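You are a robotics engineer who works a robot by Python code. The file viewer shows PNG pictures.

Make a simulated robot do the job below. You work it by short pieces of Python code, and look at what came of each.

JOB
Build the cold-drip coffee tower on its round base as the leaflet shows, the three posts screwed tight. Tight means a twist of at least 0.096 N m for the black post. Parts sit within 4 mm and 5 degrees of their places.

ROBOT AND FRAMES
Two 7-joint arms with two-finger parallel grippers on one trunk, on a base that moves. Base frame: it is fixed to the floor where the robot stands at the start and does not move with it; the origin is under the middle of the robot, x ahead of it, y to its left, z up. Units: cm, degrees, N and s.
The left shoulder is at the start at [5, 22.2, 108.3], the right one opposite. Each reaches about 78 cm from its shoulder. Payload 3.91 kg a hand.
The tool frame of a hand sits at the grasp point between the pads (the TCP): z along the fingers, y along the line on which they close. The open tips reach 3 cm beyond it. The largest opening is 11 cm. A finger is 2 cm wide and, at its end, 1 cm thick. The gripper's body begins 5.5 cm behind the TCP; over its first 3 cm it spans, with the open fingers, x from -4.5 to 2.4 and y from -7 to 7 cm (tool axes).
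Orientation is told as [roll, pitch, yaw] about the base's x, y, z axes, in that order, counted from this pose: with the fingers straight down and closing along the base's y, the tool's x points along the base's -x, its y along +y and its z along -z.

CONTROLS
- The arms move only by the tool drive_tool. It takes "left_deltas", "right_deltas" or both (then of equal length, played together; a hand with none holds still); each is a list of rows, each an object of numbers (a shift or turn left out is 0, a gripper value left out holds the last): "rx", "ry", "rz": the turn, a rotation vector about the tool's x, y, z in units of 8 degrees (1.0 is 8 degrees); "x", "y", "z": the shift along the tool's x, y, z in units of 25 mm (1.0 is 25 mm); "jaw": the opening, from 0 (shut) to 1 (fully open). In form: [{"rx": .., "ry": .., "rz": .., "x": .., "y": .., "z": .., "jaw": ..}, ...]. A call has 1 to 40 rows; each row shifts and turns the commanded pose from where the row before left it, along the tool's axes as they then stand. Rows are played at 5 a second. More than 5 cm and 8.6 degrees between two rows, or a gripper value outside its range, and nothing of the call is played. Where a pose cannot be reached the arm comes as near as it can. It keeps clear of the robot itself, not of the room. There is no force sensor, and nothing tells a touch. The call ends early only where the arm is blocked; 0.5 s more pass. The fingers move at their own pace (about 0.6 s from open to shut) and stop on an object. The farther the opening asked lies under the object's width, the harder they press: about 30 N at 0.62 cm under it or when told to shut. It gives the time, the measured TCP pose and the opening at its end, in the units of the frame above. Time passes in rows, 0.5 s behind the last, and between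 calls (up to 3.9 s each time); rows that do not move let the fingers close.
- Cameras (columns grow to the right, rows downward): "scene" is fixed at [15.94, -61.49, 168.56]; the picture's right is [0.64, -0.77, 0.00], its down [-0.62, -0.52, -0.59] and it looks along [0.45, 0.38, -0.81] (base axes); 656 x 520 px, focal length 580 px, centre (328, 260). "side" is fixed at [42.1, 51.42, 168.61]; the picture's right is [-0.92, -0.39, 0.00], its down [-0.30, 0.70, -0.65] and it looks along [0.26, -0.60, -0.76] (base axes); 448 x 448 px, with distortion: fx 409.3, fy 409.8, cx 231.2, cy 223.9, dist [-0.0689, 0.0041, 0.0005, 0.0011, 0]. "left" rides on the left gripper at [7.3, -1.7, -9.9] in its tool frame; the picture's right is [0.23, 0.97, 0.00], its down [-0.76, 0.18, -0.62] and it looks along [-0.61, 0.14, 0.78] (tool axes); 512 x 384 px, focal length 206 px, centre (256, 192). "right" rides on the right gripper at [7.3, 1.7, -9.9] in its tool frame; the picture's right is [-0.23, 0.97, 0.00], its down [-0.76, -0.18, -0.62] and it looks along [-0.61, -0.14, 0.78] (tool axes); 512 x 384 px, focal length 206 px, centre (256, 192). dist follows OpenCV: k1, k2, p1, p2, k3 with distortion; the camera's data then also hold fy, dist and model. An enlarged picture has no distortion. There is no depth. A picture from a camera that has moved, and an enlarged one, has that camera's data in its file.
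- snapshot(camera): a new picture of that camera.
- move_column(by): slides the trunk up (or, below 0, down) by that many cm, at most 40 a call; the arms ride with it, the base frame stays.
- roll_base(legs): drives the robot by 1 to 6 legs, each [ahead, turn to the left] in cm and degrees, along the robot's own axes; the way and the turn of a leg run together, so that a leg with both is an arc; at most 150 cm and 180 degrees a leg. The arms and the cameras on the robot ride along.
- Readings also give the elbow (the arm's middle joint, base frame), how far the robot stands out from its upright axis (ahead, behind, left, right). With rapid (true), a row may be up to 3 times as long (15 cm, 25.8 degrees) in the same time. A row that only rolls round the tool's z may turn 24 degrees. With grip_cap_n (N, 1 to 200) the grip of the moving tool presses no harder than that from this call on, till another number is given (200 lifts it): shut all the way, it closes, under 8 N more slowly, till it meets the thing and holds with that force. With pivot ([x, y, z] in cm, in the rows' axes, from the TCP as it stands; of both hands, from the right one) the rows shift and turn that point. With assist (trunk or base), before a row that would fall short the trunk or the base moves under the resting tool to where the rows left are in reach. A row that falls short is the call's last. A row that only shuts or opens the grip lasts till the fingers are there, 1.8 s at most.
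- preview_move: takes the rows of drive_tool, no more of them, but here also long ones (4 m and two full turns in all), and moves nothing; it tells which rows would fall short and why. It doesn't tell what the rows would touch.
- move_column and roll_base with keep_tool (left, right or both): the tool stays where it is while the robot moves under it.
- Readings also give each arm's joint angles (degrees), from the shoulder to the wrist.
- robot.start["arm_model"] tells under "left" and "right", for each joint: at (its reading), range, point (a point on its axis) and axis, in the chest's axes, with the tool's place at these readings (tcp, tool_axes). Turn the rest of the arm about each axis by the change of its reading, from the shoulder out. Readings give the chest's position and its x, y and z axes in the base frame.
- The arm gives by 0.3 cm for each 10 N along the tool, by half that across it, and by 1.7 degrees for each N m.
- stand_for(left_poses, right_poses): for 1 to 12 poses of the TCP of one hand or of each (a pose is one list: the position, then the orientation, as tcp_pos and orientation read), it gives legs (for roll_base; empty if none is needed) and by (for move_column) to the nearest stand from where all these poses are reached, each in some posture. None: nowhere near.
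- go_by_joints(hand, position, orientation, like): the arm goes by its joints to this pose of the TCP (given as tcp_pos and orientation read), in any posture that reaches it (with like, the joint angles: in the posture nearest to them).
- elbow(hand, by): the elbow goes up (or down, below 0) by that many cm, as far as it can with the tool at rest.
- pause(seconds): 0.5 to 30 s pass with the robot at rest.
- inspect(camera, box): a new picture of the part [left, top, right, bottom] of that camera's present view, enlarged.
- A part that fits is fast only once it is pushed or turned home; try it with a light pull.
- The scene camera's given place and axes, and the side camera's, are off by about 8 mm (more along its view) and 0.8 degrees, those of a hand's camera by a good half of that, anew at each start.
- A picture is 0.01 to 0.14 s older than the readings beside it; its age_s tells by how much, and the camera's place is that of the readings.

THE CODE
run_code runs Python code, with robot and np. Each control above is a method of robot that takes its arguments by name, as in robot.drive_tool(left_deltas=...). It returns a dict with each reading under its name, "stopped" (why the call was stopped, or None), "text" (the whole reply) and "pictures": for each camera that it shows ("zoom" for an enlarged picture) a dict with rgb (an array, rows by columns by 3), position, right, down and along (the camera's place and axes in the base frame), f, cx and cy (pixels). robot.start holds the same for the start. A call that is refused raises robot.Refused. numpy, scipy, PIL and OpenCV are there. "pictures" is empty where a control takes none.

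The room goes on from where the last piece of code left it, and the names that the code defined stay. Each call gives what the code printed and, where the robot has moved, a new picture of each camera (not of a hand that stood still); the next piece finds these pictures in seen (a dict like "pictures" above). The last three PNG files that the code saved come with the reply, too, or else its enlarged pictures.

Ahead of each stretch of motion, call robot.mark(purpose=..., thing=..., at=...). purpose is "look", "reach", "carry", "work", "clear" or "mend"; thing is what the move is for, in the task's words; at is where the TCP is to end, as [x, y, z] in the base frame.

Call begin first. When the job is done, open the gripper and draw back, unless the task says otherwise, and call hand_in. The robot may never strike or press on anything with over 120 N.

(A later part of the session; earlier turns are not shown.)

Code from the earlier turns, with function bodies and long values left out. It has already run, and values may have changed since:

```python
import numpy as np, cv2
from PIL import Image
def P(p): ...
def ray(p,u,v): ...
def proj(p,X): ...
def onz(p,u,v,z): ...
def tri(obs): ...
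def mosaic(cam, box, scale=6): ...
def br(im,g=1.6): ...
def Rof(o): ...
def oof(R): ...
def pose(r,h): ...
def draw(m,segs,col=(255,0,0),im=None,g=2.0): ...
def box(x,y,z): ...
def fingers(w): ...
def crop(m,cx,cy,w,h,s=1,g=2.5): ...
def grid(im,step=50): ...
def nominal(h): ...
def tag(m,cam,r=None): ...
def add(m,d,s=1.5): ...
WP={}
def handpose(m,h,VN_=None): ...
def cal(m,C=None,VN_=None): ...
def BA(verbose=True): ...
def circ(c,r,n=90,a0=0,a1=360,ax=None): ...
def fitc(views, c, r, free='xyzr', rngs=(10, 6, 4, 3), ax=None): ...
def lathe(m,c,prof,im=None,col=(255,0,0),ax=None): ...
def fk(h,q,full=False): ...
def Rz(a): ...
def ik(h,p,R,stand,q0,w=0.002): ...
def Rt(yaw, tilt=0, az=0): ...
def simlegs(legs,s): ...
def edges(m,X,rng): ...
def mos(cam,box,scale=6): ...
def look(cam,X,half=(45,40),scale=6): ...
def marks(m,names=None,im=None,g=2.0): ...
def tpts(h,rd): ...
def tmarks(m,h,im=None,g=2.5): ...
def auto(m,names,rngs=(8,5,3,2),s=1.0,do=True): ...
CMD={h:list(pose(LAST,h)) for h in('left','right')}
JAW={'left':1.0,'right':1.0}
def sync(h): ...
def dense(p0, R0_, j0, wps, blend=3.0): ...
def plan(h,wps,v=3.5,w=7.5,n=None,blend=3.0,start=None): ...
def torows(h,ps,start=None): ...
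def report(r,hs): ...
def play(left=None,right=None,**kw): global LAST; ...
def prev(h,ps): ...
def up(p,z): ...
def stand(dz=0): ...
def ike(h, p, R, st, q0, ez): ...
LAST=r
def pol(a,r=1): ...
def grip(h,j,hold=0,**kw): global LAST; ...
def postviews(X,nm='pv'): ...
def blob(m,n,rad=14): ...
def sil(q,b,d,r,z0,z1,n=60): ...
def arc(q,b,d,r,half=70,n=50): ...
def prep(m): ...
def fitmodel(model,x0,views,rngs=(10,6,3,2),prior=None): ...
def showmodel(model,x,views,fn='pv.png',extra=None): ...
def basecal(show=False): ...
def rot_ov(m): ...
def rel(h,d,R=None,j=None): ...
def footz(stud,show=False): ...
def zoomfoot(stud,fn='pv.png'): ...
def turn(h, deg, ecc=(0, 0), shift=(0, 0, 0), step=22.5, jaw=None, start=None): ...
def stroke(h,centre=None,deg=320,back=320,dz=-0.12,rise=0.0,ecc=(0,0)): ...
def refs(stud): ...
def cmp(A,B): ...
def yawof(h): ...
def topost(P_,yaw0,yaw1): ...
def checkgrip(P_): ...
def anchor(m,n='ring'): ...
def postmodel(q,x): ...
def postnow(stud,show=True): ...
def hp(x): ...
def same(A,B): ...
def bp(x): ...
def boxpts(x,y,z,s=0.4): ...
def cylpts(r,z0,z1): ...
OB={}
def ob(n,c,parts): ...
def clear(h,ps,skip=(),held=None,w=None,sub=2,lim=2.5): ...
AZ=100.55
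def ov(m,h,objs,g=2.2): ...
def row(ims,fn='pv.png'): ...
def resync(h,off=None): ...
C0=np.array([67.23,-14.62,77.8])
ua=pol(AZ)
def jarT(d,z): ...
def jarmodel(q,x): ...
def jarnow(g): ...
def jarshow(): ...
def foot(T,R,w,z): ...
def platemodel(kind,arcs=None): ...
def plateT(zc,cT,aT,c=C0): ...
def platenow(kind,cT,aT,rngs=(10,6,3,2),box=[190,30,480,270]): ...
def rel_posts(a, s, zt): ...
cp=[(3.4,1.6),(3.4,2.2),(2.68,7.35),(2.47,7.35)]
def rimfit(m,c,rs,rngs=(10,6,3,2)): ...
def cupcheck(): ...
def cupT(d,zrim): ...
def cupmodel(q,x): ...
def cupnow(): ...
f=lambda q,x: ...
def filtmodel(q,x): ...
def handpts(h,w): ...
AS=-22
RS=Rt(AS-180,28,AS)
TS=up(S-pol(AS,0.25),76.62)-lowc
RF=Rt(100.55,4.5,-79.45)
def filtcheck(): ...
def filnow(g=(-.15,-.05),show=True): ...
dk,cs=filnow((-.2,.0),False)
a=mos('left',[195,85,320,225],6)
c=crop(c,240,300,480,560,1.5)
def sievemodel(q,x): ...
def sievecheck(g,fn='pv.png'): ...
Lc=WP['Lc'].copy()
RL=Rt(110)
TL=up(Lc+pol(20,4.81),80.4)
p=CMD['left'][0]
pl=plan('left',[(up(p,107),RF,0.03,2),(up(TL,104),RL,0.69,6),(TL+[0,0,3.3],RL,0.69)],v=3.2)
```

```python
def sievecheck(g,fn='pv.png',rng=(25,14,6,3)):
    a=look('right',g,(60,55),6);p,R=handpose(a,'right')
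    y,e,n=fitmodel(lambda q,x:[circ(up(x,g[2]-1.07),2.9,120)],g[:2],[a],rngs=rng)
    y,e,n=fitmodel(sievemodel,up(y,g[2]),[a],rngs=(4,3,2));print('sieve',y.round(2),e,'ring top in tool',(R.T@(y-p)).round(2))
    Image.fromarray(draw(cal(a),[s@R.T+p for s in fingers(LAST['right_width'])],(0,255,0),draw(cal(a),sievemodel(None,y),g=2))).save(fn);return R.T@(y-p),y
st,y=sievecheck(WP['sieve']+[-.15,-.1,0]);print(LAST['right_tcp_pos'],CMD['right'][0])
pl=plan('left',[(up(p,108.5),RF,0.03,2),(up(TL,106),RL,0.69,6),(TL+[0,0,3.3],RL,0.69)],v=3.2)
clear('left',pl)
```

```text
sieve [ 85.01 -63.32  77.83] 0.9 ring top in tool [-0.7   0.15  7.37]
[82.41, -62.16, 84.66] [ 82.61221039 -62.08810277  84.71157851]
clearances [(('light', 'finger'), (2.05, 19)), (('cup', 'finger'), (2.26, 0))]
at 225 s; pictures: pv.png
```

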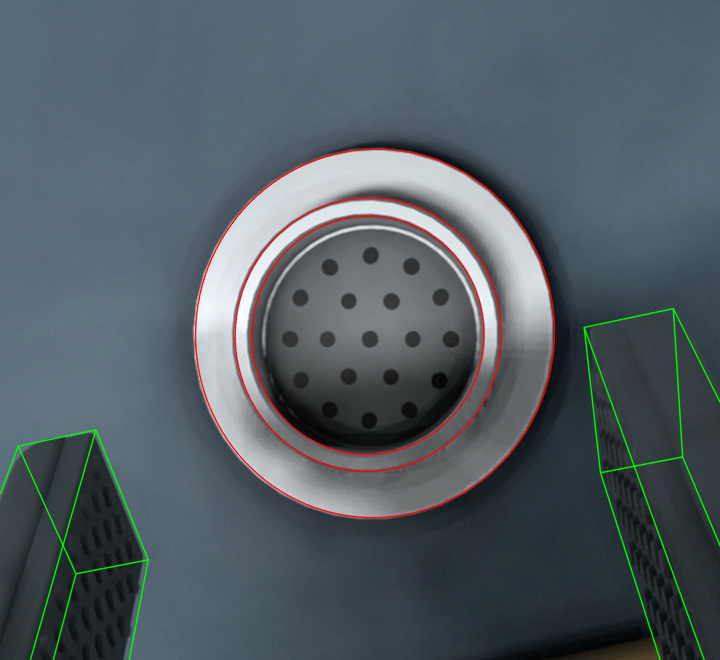

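```python
p=CMD['right'][0].copy();d=RS@(np.array([-.72,.15,7.44])-[-.35,0,2.31])+[0,0,.2]
pr=plan('right',[(p+d*[.8,.8,.6],RS,0.53),(p+d,RS,0.53)],n=12,blend=1)
pr=[(p,RS,.53)]*(len(pl)-11)+pr
robot.mark(purpose='reach',thing='metal sieve',at=(p+d).round(1).tolist())
r=play(left=pl,right=pr)
st,y=sievecheck(np.array([85.03,-63.3,77.78]))
print('low corner above flange',round((pose(LAST,'right')[0]+pose(LAST,'right')[1]@[-1,0,3])[2]-(y[2]-1.07),2))
Z=np.array([0,0,1.]);c=look('scene',up(C0,92),(60,55));d_=look('side',up(C0,92),(45,40))
fc=lambda q,x:[arc(q,x[:3],Z,3.38,95),arc(q,x[:3],Z,2.7,60),circ(x[:3]+[0,0,5.12],2.68),circ(x[:3]+[0,0,5.12],2.47)]
print('cup',fitmodel(fc,[67.05,-14.55,89.8],[c,d_],rngs=(5,3,2)));print('plate',fitmodel(lambda q,x:[circ(x,7.9,200)],up(C0,89.2),[c,d_],rngs=(6,3,2)))
row([br(c['rgb'],2),br(d_['rgb'],2)],'t.png')
```

```text
left t 229.2 pos [74.67 10.47 83.84] ori [0.1, 0.1, 110.0] w 7.63 err [-0.02  0.07  0.14] [-0.13  0.06 -0.  ] 
  q [85.7, 45.4, -113.9, 94.5, -95.5, 63.4, -15.8] elbow [58.02, 30.3, 115.98] chest z 118.36
right t 229.2 pos [ 84.32 -62.87  79.93] ori [-0.4, 28.0, 157.9] w 5.87 err [-0.17  0.14 -0.28] [ 0.33 -0.13  0.09] 
  q [60.2, 48.1, -79.9, 45.3, -106.0, 40.6, 21.7] elbow [49.83, -54.68, 107.75] chest z 118.36
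sieve [ 85.07 -63.11  77.76] 0.75 ring top in tool [-0.32 -0.04  2.29]
low corner above flange 0.12
cup (array([ 67.00777939, -14.53862761,  89.74755187]), 0.64, 472)
plate (array([ 67.12830007, -14.61406154,  89.17768566]), 0.2, 372)
at 229 s; pictures: scene, right, left, side, pv.png, t.png
```

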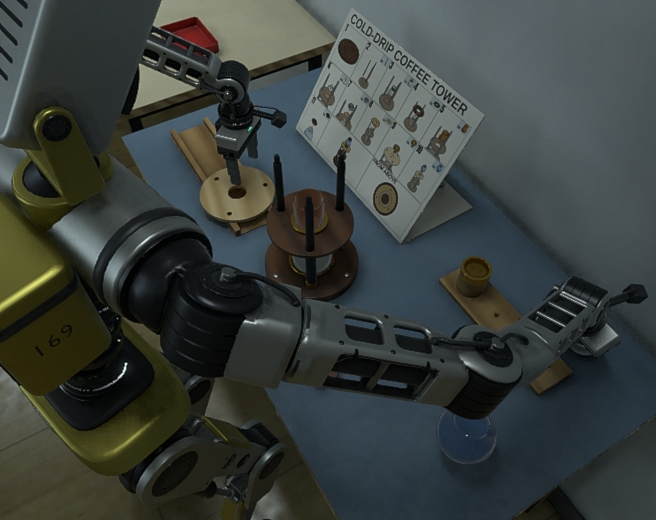

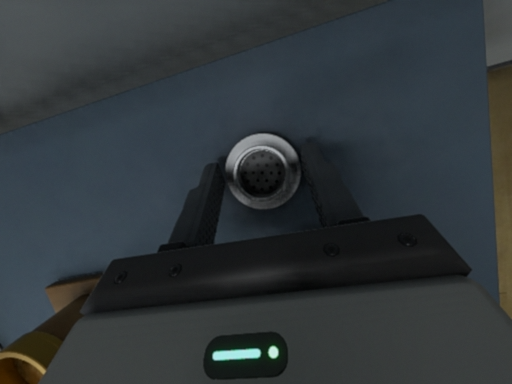

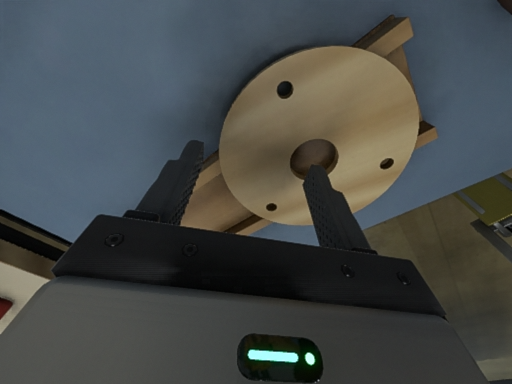

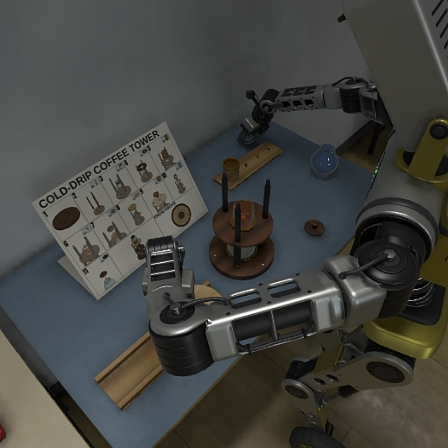

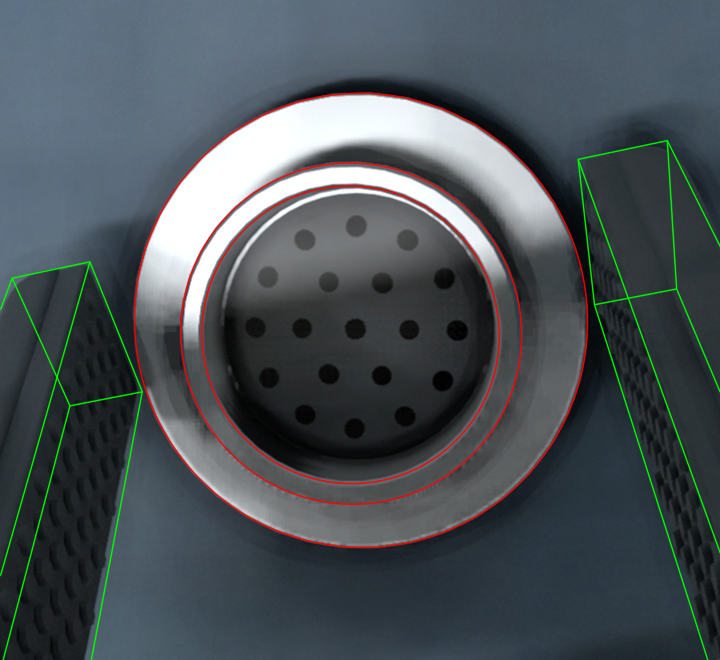

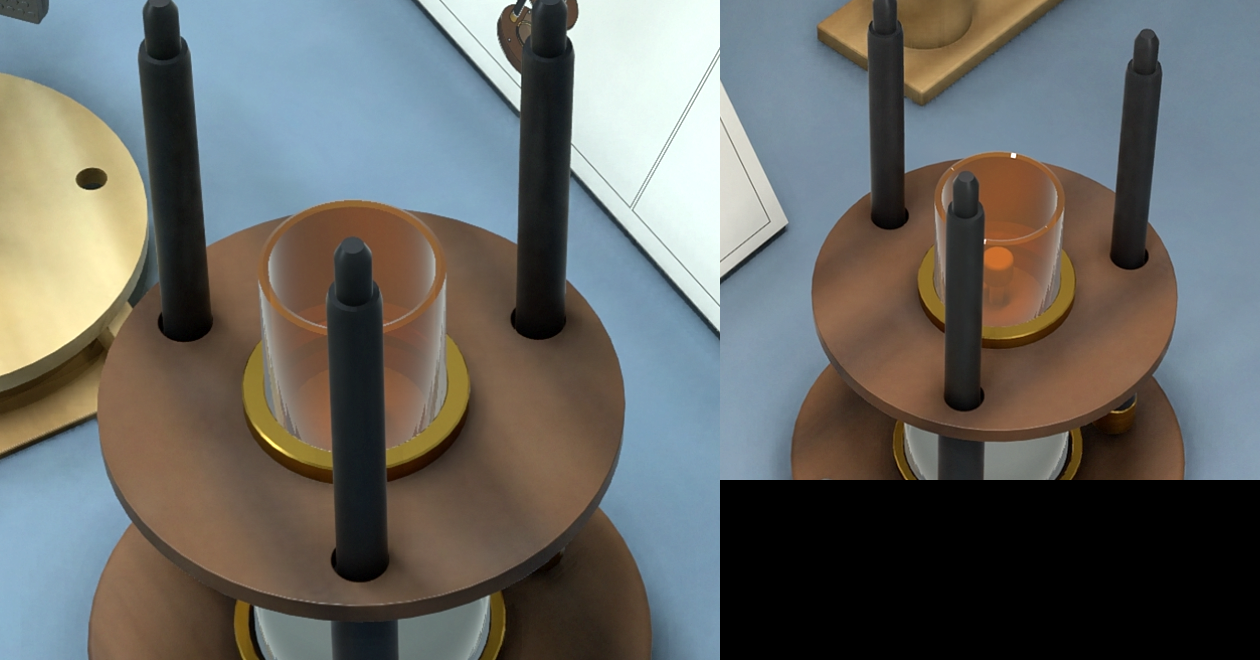

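```python
grip('right',0.0)
st,y=sievecheck(np.array([85.05,-63.12,77.76]),rng=(8,4))
upS=RS.T@[0,0,1];held=np.vstack([circ(st+upS*z,r_,40,ax=upS) for r_,z in((2.9,-1.07),(2.9,-1.3),(2.3,-1.8))])
RS2=Rt(AZ-180,28,AZ);CUP=np.array([67.02,-14.55,94.88])
def svT(d,z): return up(CUP-ua*d,z)-RS2@st
resync('right',[-.12,.1,-.2]);p=CMD['right'][0].copy();del OB['sieve']
ws=[(p+[-.3,0,4],RS,None,2),([77,-52,96],Rt(25-180,28,25),None,8),(svT(16,99.5),Rt(88-180,28,88),None,5),(svT(8,98.6),RS2,None,3),(svT(0,98.2),RS2,None,.7),(svT(0,97.3),RS2)]
pr=plan('right',ws,v=2.8,w=7);print(len(pr));clear('right',pr+[(svT(0,96.2),RS2,0.)],held=held,w=4.1,lim=2);prev('right',pr)
```

```text
right t 229.8 pos [ 84.32 -62.88  79.98] ori [-0.4, 28.0, 157.9] w 5.62 err [-0.17  0.13 -0.23] [ 0.33 -0.13  0.09] 
  q [60.2, 48.2, -79.9, 45.4, -106.0, 40.7, 21.8] elbow [49.83, -54.68, 107.75] chest z 118.36
sieve [ 85.14 -63.19  77.84] 0.58 ring top in tool [-0.23 -0.01  2.3 ]
26
clearances [(('cup', 'held'), (-0.5, 26)), (('cup', 'finger'), (0.32, 26)), (('table', 'held'), (0.72, 0)), (('postC', 'body'), (0.81, 26)), (('postB', 'body'), (0.82, 26)), (('postC', 'finger'), (0.89, 26)), (('postB', 'finger'), (1.31, 26)), (('table', 'finger'), (1.54, 0)), (('postC', 'held'), (1.55, 23)), (('postB', 'held'), (1.99, 23))]
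every row is in reach
at 230 s; pictures: scene, side, pv.png
```

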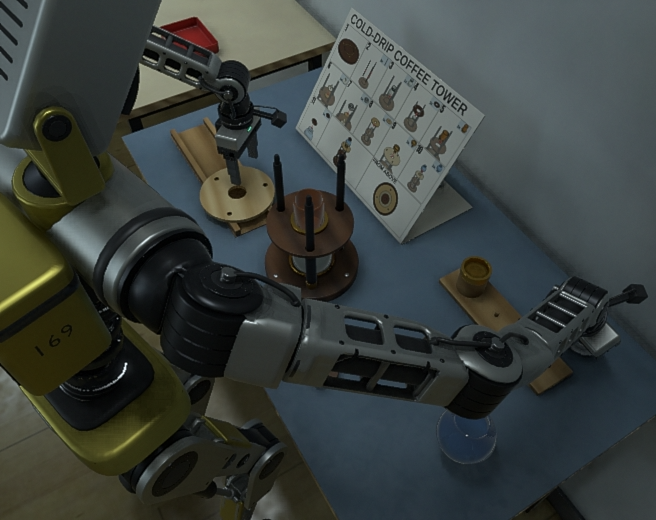

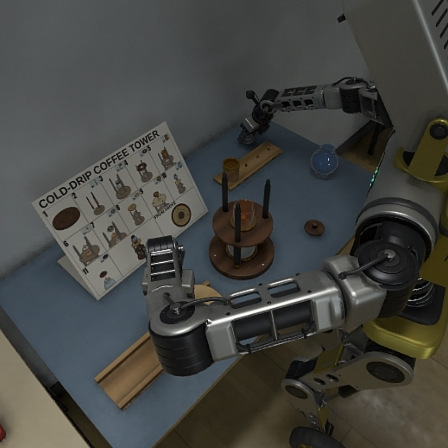

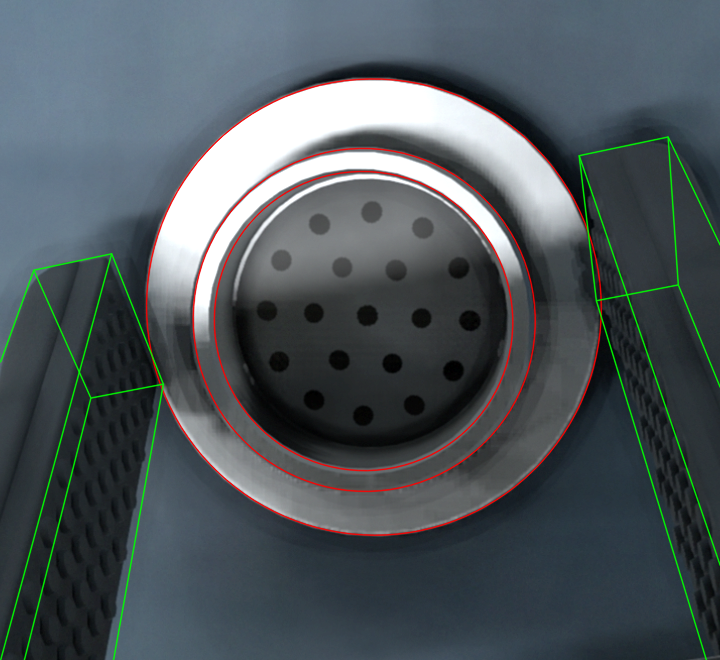

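```python
robot.mark(purpose='mend',thing='metal sieve',at=(CMD['right'][0]+[0,0,.25]).round(1).tolist())
grip('right',0.56)
p=CMD['right'][0]+pol(AS,0.2)+[0,0,.25]
r=play(right=[(p,RS,.56),(p,RS,.56)])
st,y=sievecheck(np.array([85.14,-63.19,77.76]),rng=(14,8,4))
print('low corner above flange',round((pose(LAST,'right')[0]+pose(LAST,'right')[1]@[-1,0,3])[2]-(y[2]-1.07),2))
grip('right',0.0)
st,y=sievecheck(y,rng=(14,8,4))
```

```text
right t 230.4 pos [ 84.32 -62.87  79.97] ori [-0.4, 28.0, 157.9] w 6.14 err [-0.05  0.04 -0.04] [ 0.33 -0.13  0.09] 
  q [60.2, 48.2, -79.9, 45.3, -106.0, 40.7, 21.8] elbow [49.83, -54.68, 107.75] chest z 118.36
right t 231.1 pos [ 84.45 -63.06  80.29] ori [-0.4, 28.0, 157.9] w 6.14 err [-0.1  -0.08  0.03] [ 0.33 -0.13  0.09] 
  q [60.5, 48.0, -79.7, 44.9, -105.7, 41.0, 21.3] elbow [49.98, -54.51, 107.99] chest z 118.36
sieve [ 85.12 -63.32  77.84] 0.86 ring top in tool [-0.51  0.01  2.5 ]
low corner above flange 0.4
right t 232.3 pos [ 84.31 -63.11  80.23] ori [-0.4, 28.0, 157.9] w 3.91 err [-0.24 -0.13 -0.03] [ 0.33 -0.13  0.09] 
  q [60.5, 48.1, -79.7, 45.0, -105.7, 41.0, 21.3] elbow [49.88, -54.51, 108.18] chest z 118.36
sieve [ 84.96 -63.36  77.84] 0.99 ring top in tool [-0.51  0.    2.44]
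at 232 s; pictures: scene, right, side, pv.png
```

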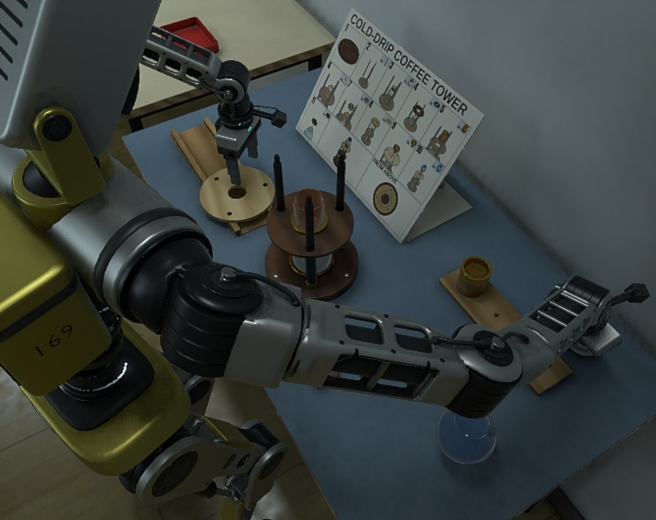

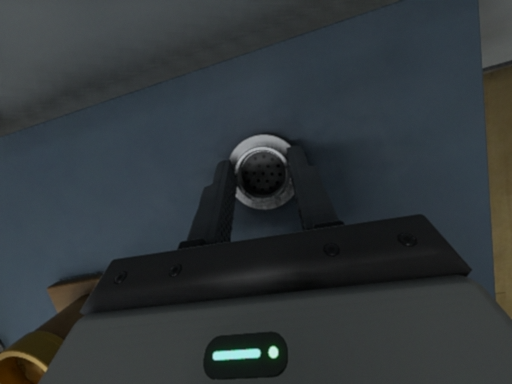

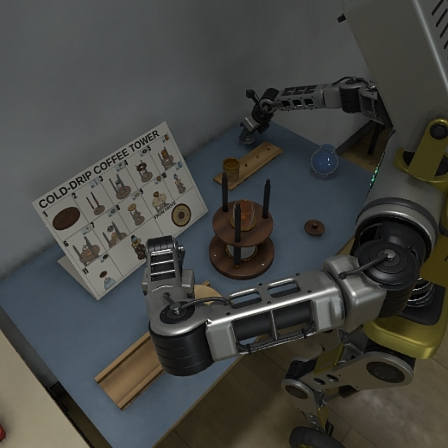

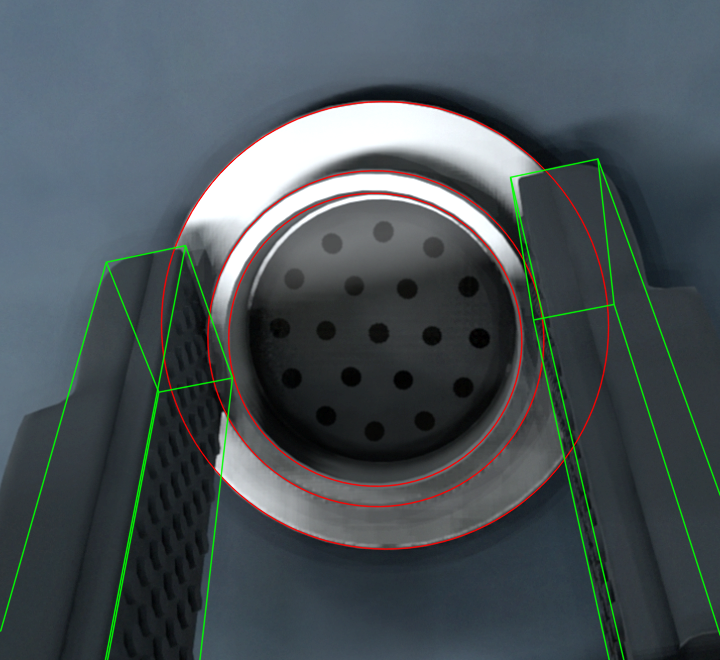

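```python
resync('right',[-.1,-.05,0]);p=CMD['right'][0].copy()
ws=[(p+[-.3,0,4],RS,None,2),([77,-52,96],Rt(25-180,28,25),None,8),(svT(16,99.7),Rt(88-180,28,88),None,5),(svT(8,98.9),RS2,None,3),(svT(0,98.5),RS2,None,.7),(svT(0,97.6),RS2)]
pr=plan('right',ws,v=2.7,w=6.8)
robot.mark(purpose='carry',thing='metal sieve',at=svT(0,96.2).round(1).tolist())
r=play(right=pr+[pr[-1]])
def svnow():
    p,R=pose(LAST,'right');g=p+R@st
    a=look('right',g,(75,70),5);c=look('scene',g-[0,0,3],(42,50));d=look('side',g-[0,0,3],(30,36));d=crop(d,180,216,360,432,1.4)
    y,e,n=fitmodel(sievemodel,[*g,0,0],[a],rngs=(6,3,2));print('hand cam',np.round(y,2).tolist(),e,'in tool',(R.T@(y[:3]-p)).round(2))
    z,e,n=fitmodel(sievemodel,y,[c,d],rngs=(7,4,2));print('fixed cams',np.round(z,2).tolist(),e)
    fc=lambda q,x:[arc(q,x[:3],Z,3.38,95),arc(q,x[:3],Z,2.7,60)]
    k,e,n=fitmodel(fc,up(CUP,89.76),[c,d],rngs=(5,3,2));print('cup collar',k.round(2),e,'sieve-cup',(z[:2]-k[:2]).round(2))
    row([draw(cal(a),sievemodel(None,y),g=2)]+[draw(cal(m),sievemodel(None,z)+fc(cal(m),k),g=2.2) for m in(c,d)]);return z,k
z,k=svnow()
```

```text
right t 237.9 pos [ 67.47 -15.1  100.14] ori [-0.1, 28.0, -80.1] w 3.91 err [0.33 0.13 0.15] [-0.02  0.09 -0.6 ] 
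  q [77.8, 35.0, -77.5, 108.0, -82.9, 74.4, -32.8] elbow [56.61, -49.52, 113.18] chest z 118.06
hand cam [67.32, -14.38, 97.66, -0.08, 0.26] 0.36 in tool [-0.52 -0.02  2.53]
fixed cams [67.41, -14.35, 97.75, 0.6, 0.37] 0.83
cup collar [ 67.01 -14.53  89.79] 0.33 sieve-cup [0.4  0.19]
at 238 s; pictures: scene, right, side, pv.png
```

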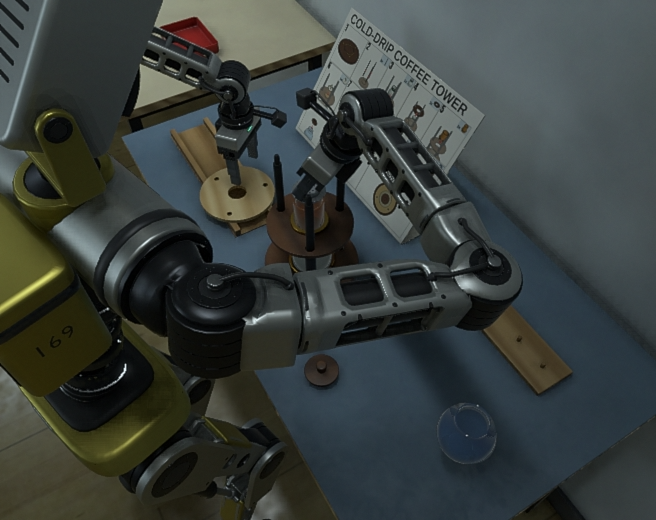

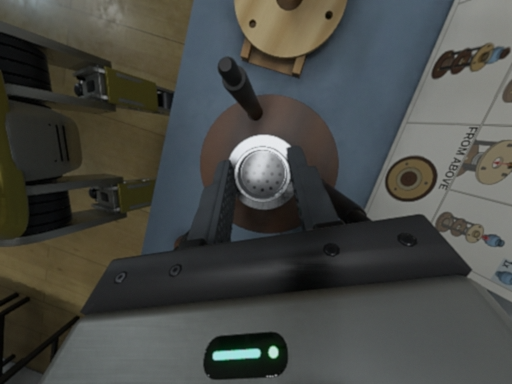

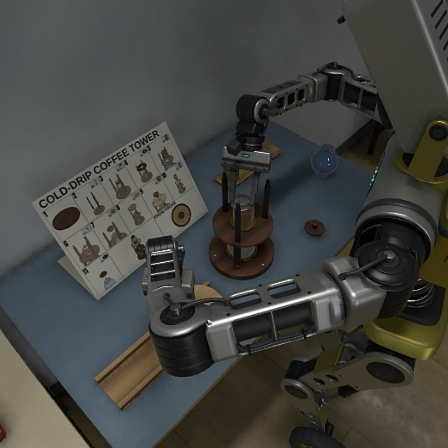

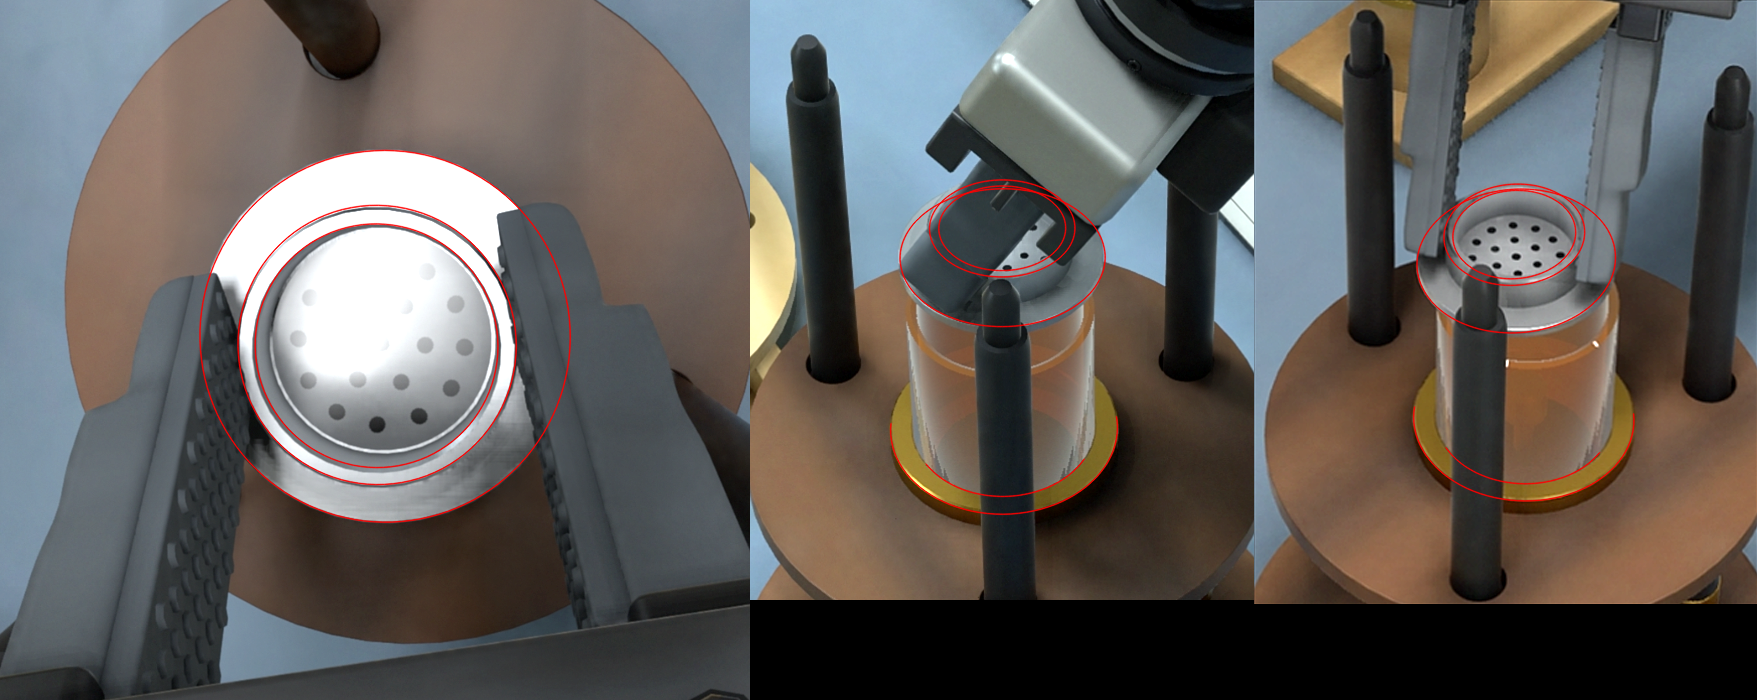

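```python
st=np.array([-.52,-.02,2.53])
p=CMD['right'][0].copy();q=p+[-.31,-.13,0]
r=play(right=[(q-[0,0,d],RS2,0.) for d in(.1,.35,.7,1.0,1.2)])
z,k=svnow()
```

```text
right t 239.2 pos [ 67.14 -15.29  99.05] ori [-0.1, 28.0, -79.7] w 3.91 err [0.31 0.07 0.26] [-0.02  0.09 -0.2 ] 
  q [76.4, 35.6, -78.2, 108.5, -83.9, 73.5, -33.8] elbow [56.18, -49.78, 112.29] chest z 118.05
hand cam [66.99, -14.58, 96.57, -0.06, 0.27] 0.54 in tool [-0.52 -0.02  2.54]
fixed cams [67.04, -14.54, 96.66, 0.07, 0.07] 0.85
cup collar [ 67.   -14.54  89.79] 0.33 sieve-cup [ 0.03 -0.01]
at 239 s; pictures: scene, right, side, pv.png
```

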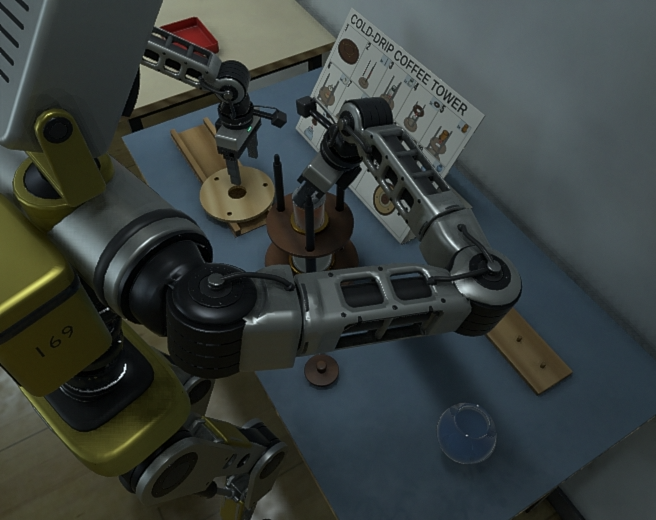

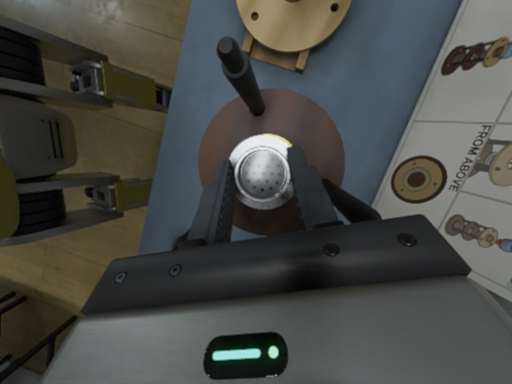

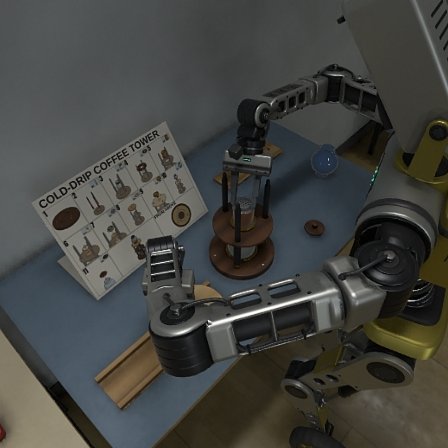

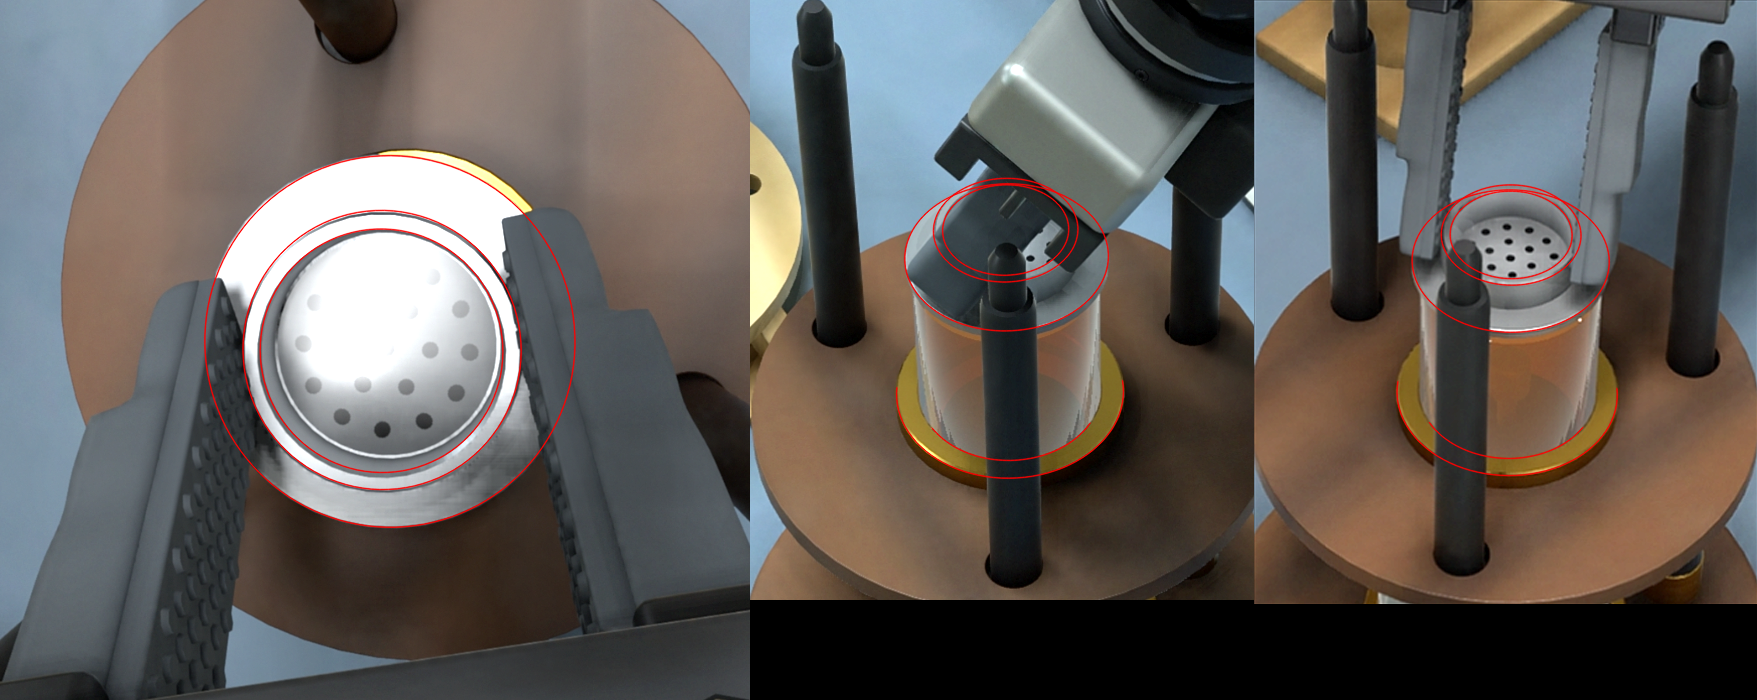

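```python
p=CMD['right'][0].copy();s_=np.array([.2,-.08,0])
r=play(right=[(p-[0,0,.2],RS2,0.),(p-[0,0,.33],RS2,0.),(p+s_*.5-[0,0,.38],RS2,0.),(p+s_-[0,0,.42],RS2,0.),(p+s_-[0,0,.5],RS2,0.)])
z,k=svnow()
```

```text
right t 240.3 pos [ 67.12 -15.21  98.65] ori [-0.3, 28.1, -79.6] w 3.91 err [0.09 0.23 0.36] [ 0.05  0.28 -0.01] 
  q [76.0, 35.7, -78.4, 108.1, -84.1, 73.2, -34.4] elbow [56.02, -49.87, 112.33] chest z 118.06
hand cam [66.96, -14.49, 96.16, -0.06, 0.27] 0.58 in tool [-0.52 -0.02  2.54]
fixed cams [67.04, -14.52, 96.17, -0.46, 0.32] 0.9
cup collar [ 67.01 -14.54  89.79] 0.3 sieve-cup [0.03 0.02]
at 240 s; pictures: scene, right, side, pv.png
```

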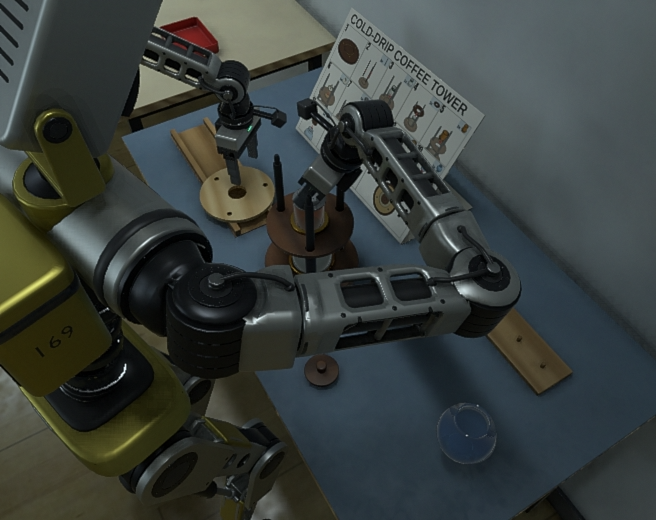

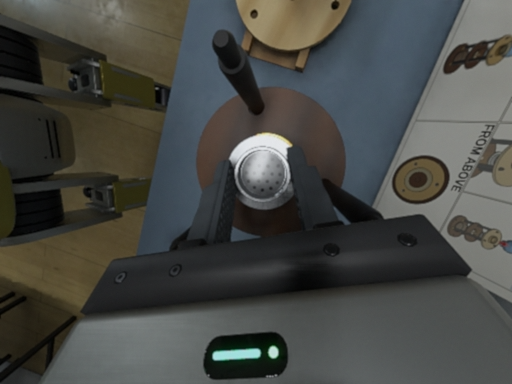

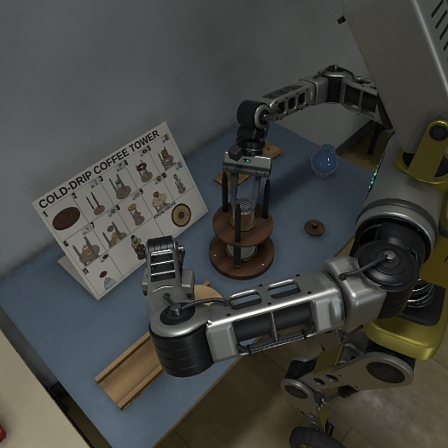

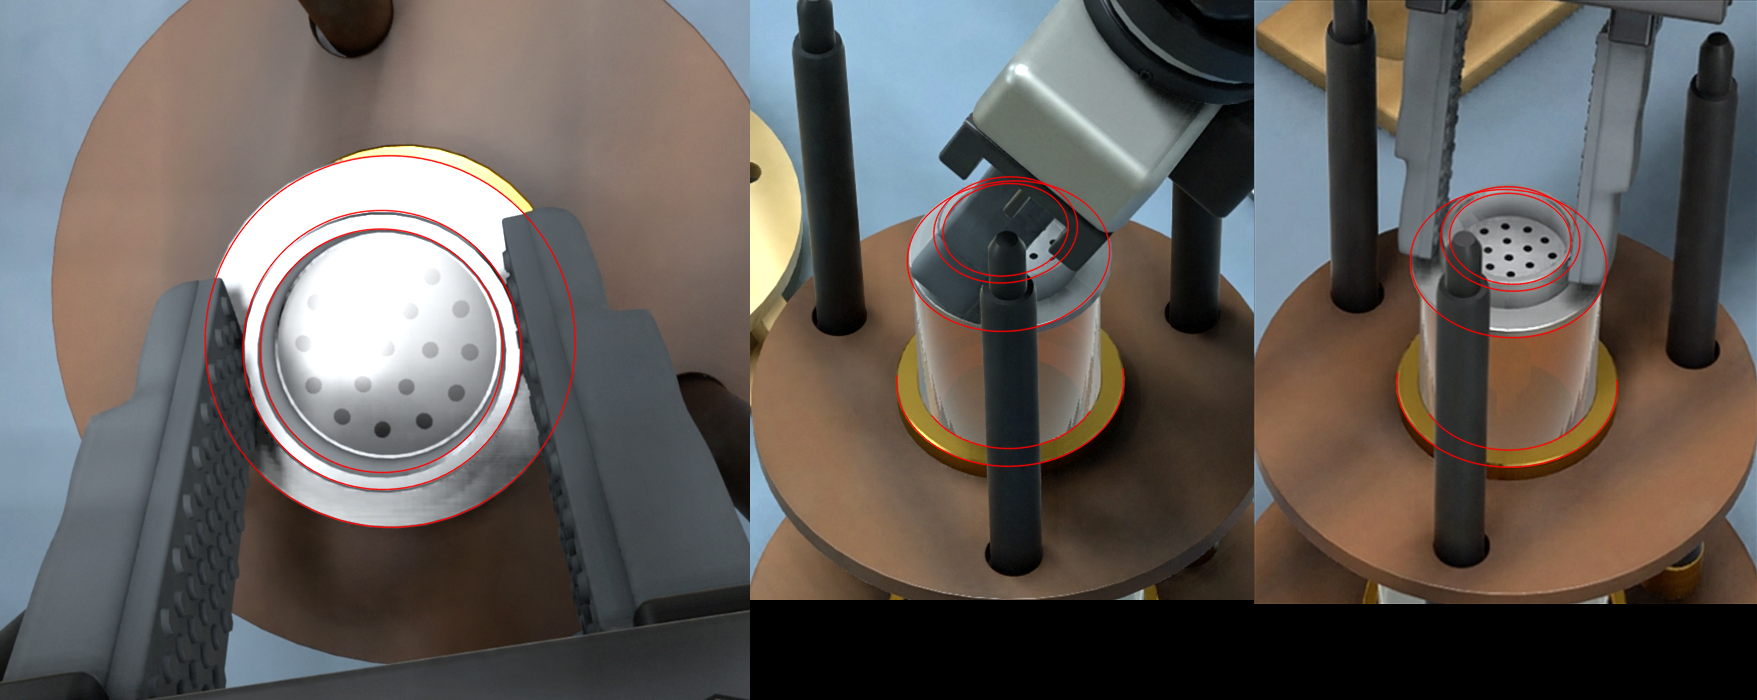

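```python
a=mos('left',[200,30,440,240],5);p,R=handpose(a,'left')
x,e,n=fitmodel(platemodel('light'),[Lc[0]-.1,Lc[1],Lc[2],-29.45],[a],rngs=(14,8,3,2));ct=R.T@(x[:3]-p);print(x.round(2),e,'in tool',ct.round(2))
showmodel(platemodel('light'),x,[a])
assert e<1 and np.abs(ct-[0,4.81,5.1]).max()<0.6
ob('cup',CUP,[(3.4,89.2,89.8),(2.68,89,94.9),(2.9,94.9,95.15),(2.04,95,96.2)])
robot.mark(purpose='clear',thing='metal sieve',at=(CMD['right'][0]-RS2[:,2]*7).round(1).tolist())
grip('right',0.45)
resync('right',[.15,.12,.25]);p=CMD['right'][0];V=WP['valve'].copy();RV=Rt(-80)
pr=plan('right',[(p-RS2[:,2]*3.5,RS2,.45,1),(p-RS2[:,2]*7-ua*4,RS2,.45,3),([76,-36,101],Rt(-80,10,AZ),.66,6),(up(V,88.0),RV,.66)],v=3)
q=CMD['left'][0].copy();d=RL@(ct-[0,4.81,1.75])
pl=[(q,RL,JAW['left'])]*(len(pr)-6)+plan('left',[(q+d*[1,1,.4],RL),(q+d,RL)],n=7,blend=.5)
clear('right',pr)
robot.mark(purpose='reach',thing='light plate',at=(q+d).round(1).tolist())
r=play(left=pl,right=pr)
a=mos('left',[200,30,480,270],5);p,R=handpose(a,'left')
x,e,n=fitmodel(platemodel('light'),[Lc[0]-.1,Lc[1],Lc[2],-29.45],[a],rngs=(14,8,3,2));ct=R.T@(x[:3]-p);print(x.round(2),e,'in tool',ct.round(2))
showmodel(platemodel('light'),x,[a])
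```

```text
[ 70.12   8.68  78.69 -29.51] 0.42 in tool [0.13 4.88 5.19]
right t 241.0 pos [ 67.29 -15.49  98.46] ori [-0.2, 28.2, -79.5] w 4.91 err [ 0.26 -0.05  0.17] [0.16 0.21 0.04] 
  q [75.8, 35.8, -78.4, 108.0, -84.2, 73.1, -34.7] elbow [56.05, -49.71, 112.29] chest z 118.05
clearances [(('cup', 'finger'), (0.45, 0)), (('postC', 'finger'), (0.67, 1)), (('postB', 'finger'), (1.02, 0)), (('postC', 'body'), (1.56, 0)), (('postB', 'body'), (1.57, 0)), (('valve', 'finger'), (2.22, 15))]
left t 244.8 pos [74.58 10.26 80.46] ori [0.1, 0.1, 109.9] w 7.63 err [-0.09  0.01  0.2 ] [-0.13  0.06 -0.1 ] 
  q [81.3, 42.6, -114.5, 90.3, -97.4, 59.8, -15.7] elbow [58.59, 29.28, 114.28] chest z 118.42
right t 244.8 pos [ 82.1  -41.69  87.9 ] ori [0.1, 0.3, -80.2] w 7.32 err [ 0.06 -0.09 -0.1 ] [ 0.31 -0.05 -0.2 ] 
  q [74.0, 38.1, -84.4, 63.7, -99.1, 80.5, -77.3] elbow [55.33, -50.7, 111.59] chest z 118.42
[ 70.01   8.87  78.67 -29.63] 0.49 in tool [-0.25  4.76  1.79]
at 245 s; pictures: scene, right, left, side, pv.png
```

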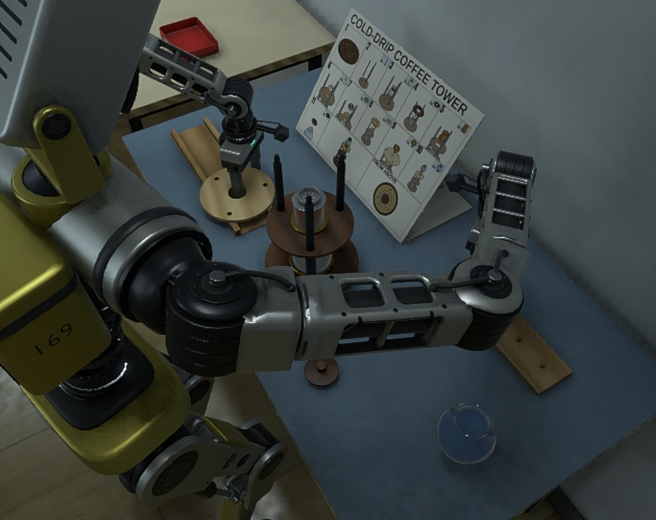

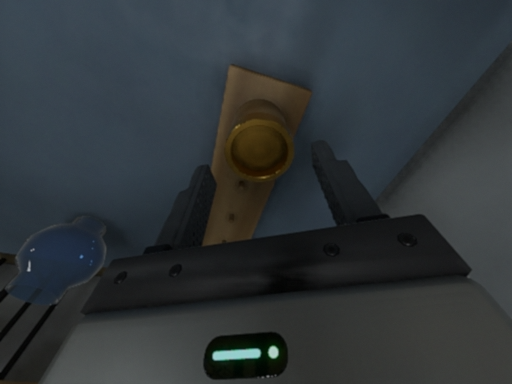

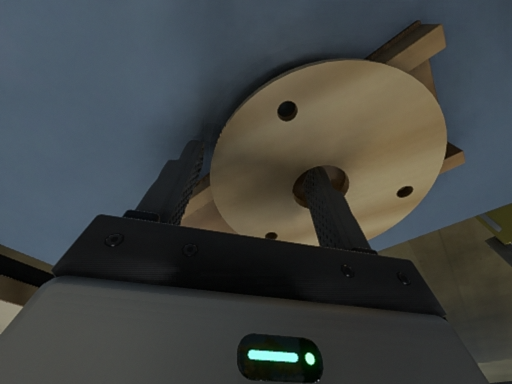

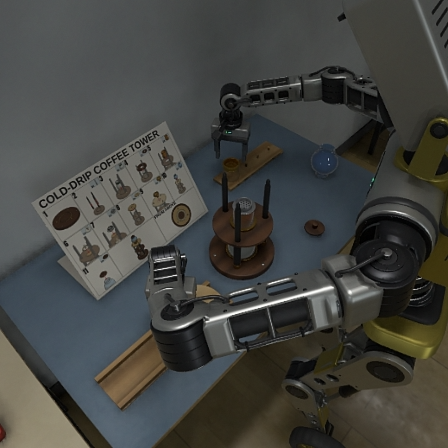

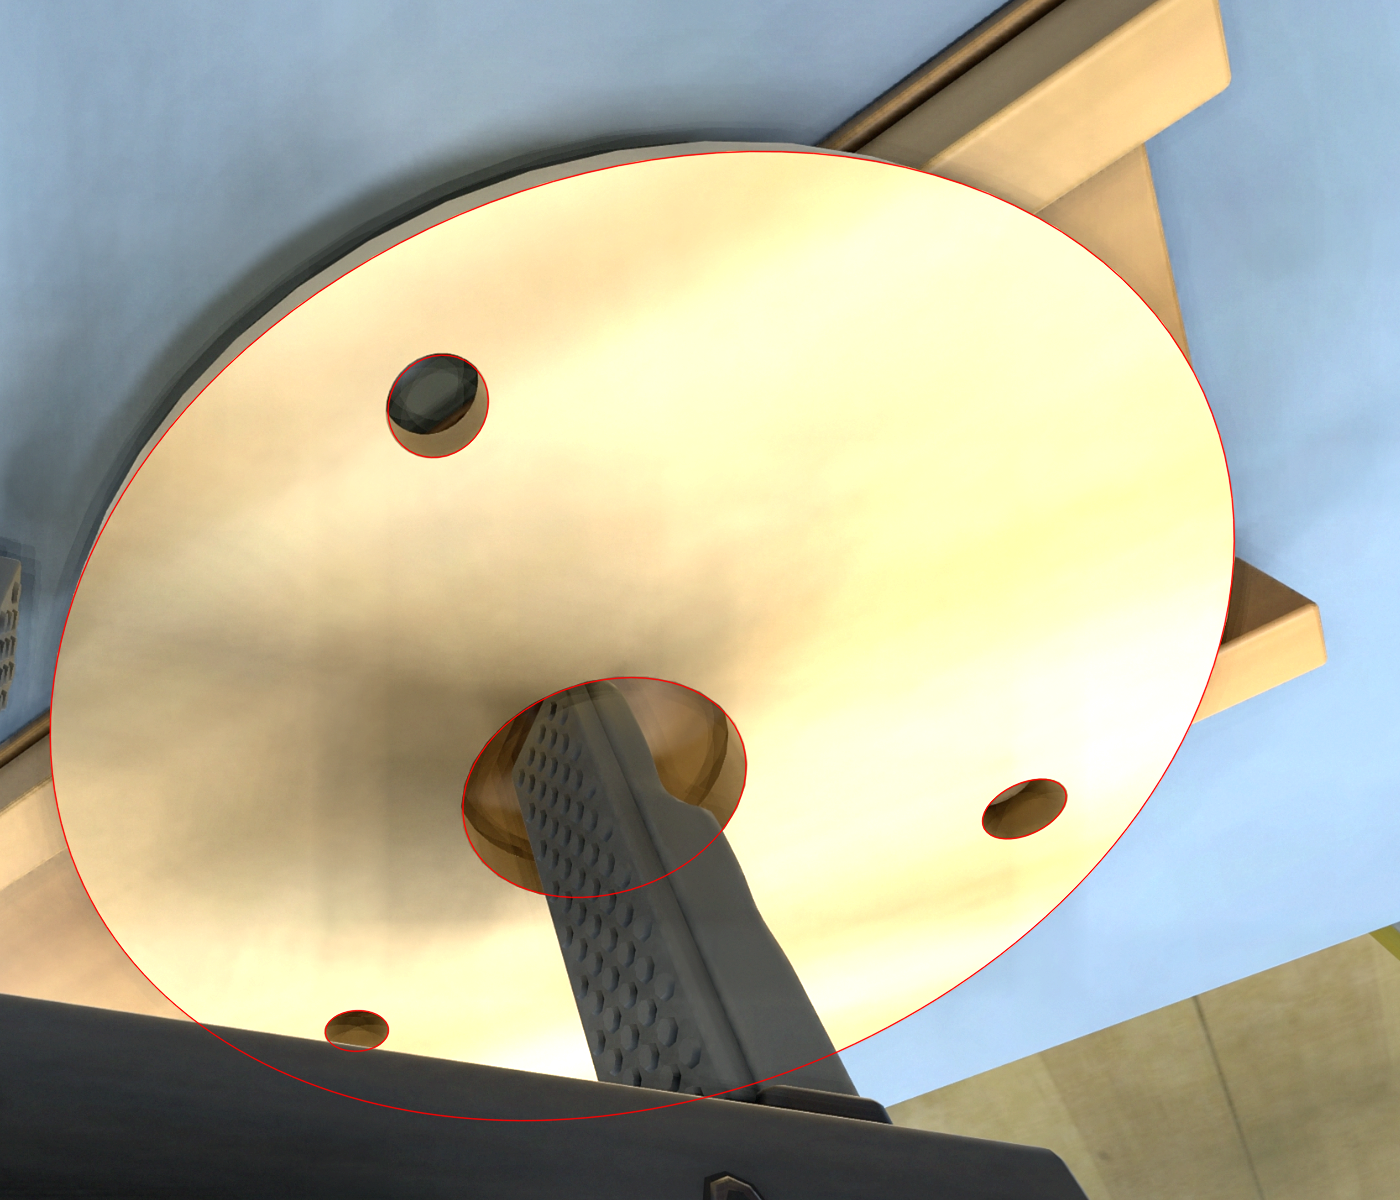

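```python
from PIL import Image
ims=[robot.snapshot(camera=c)['pictures'][c]['rgb'] for c in ('scene','side','left','right')]
W=Image.new('RGB',(656+512,520+448))
W.paste(Image.fromarray(ims[0]),(0,0));W.paste(Image.fromarray(ims[1]),(0,520));W.paste(Image.fromarray(ims[2]),(656,0));W.paste(Image.fromarray(ims[3]),(656,520))
W.save('all.png')
```

```text
at 245 s; pictures: all.png
```

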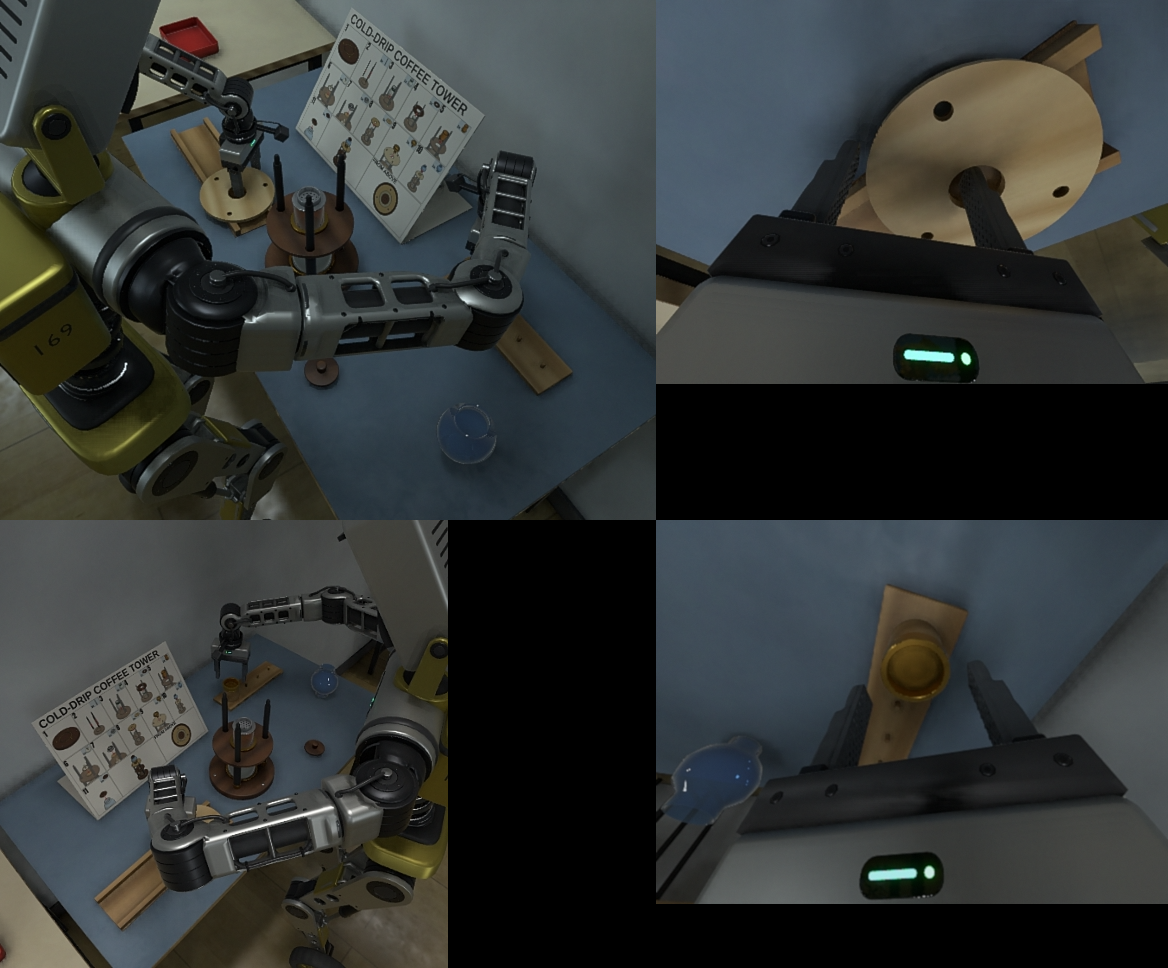

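```python
m=mos('scene',[295,40,485,240],6)
Image.fromarray(br(m['rgb'],1.6)).save('lf.png')
```

```text
at 245 s; pictures: lf.png
```

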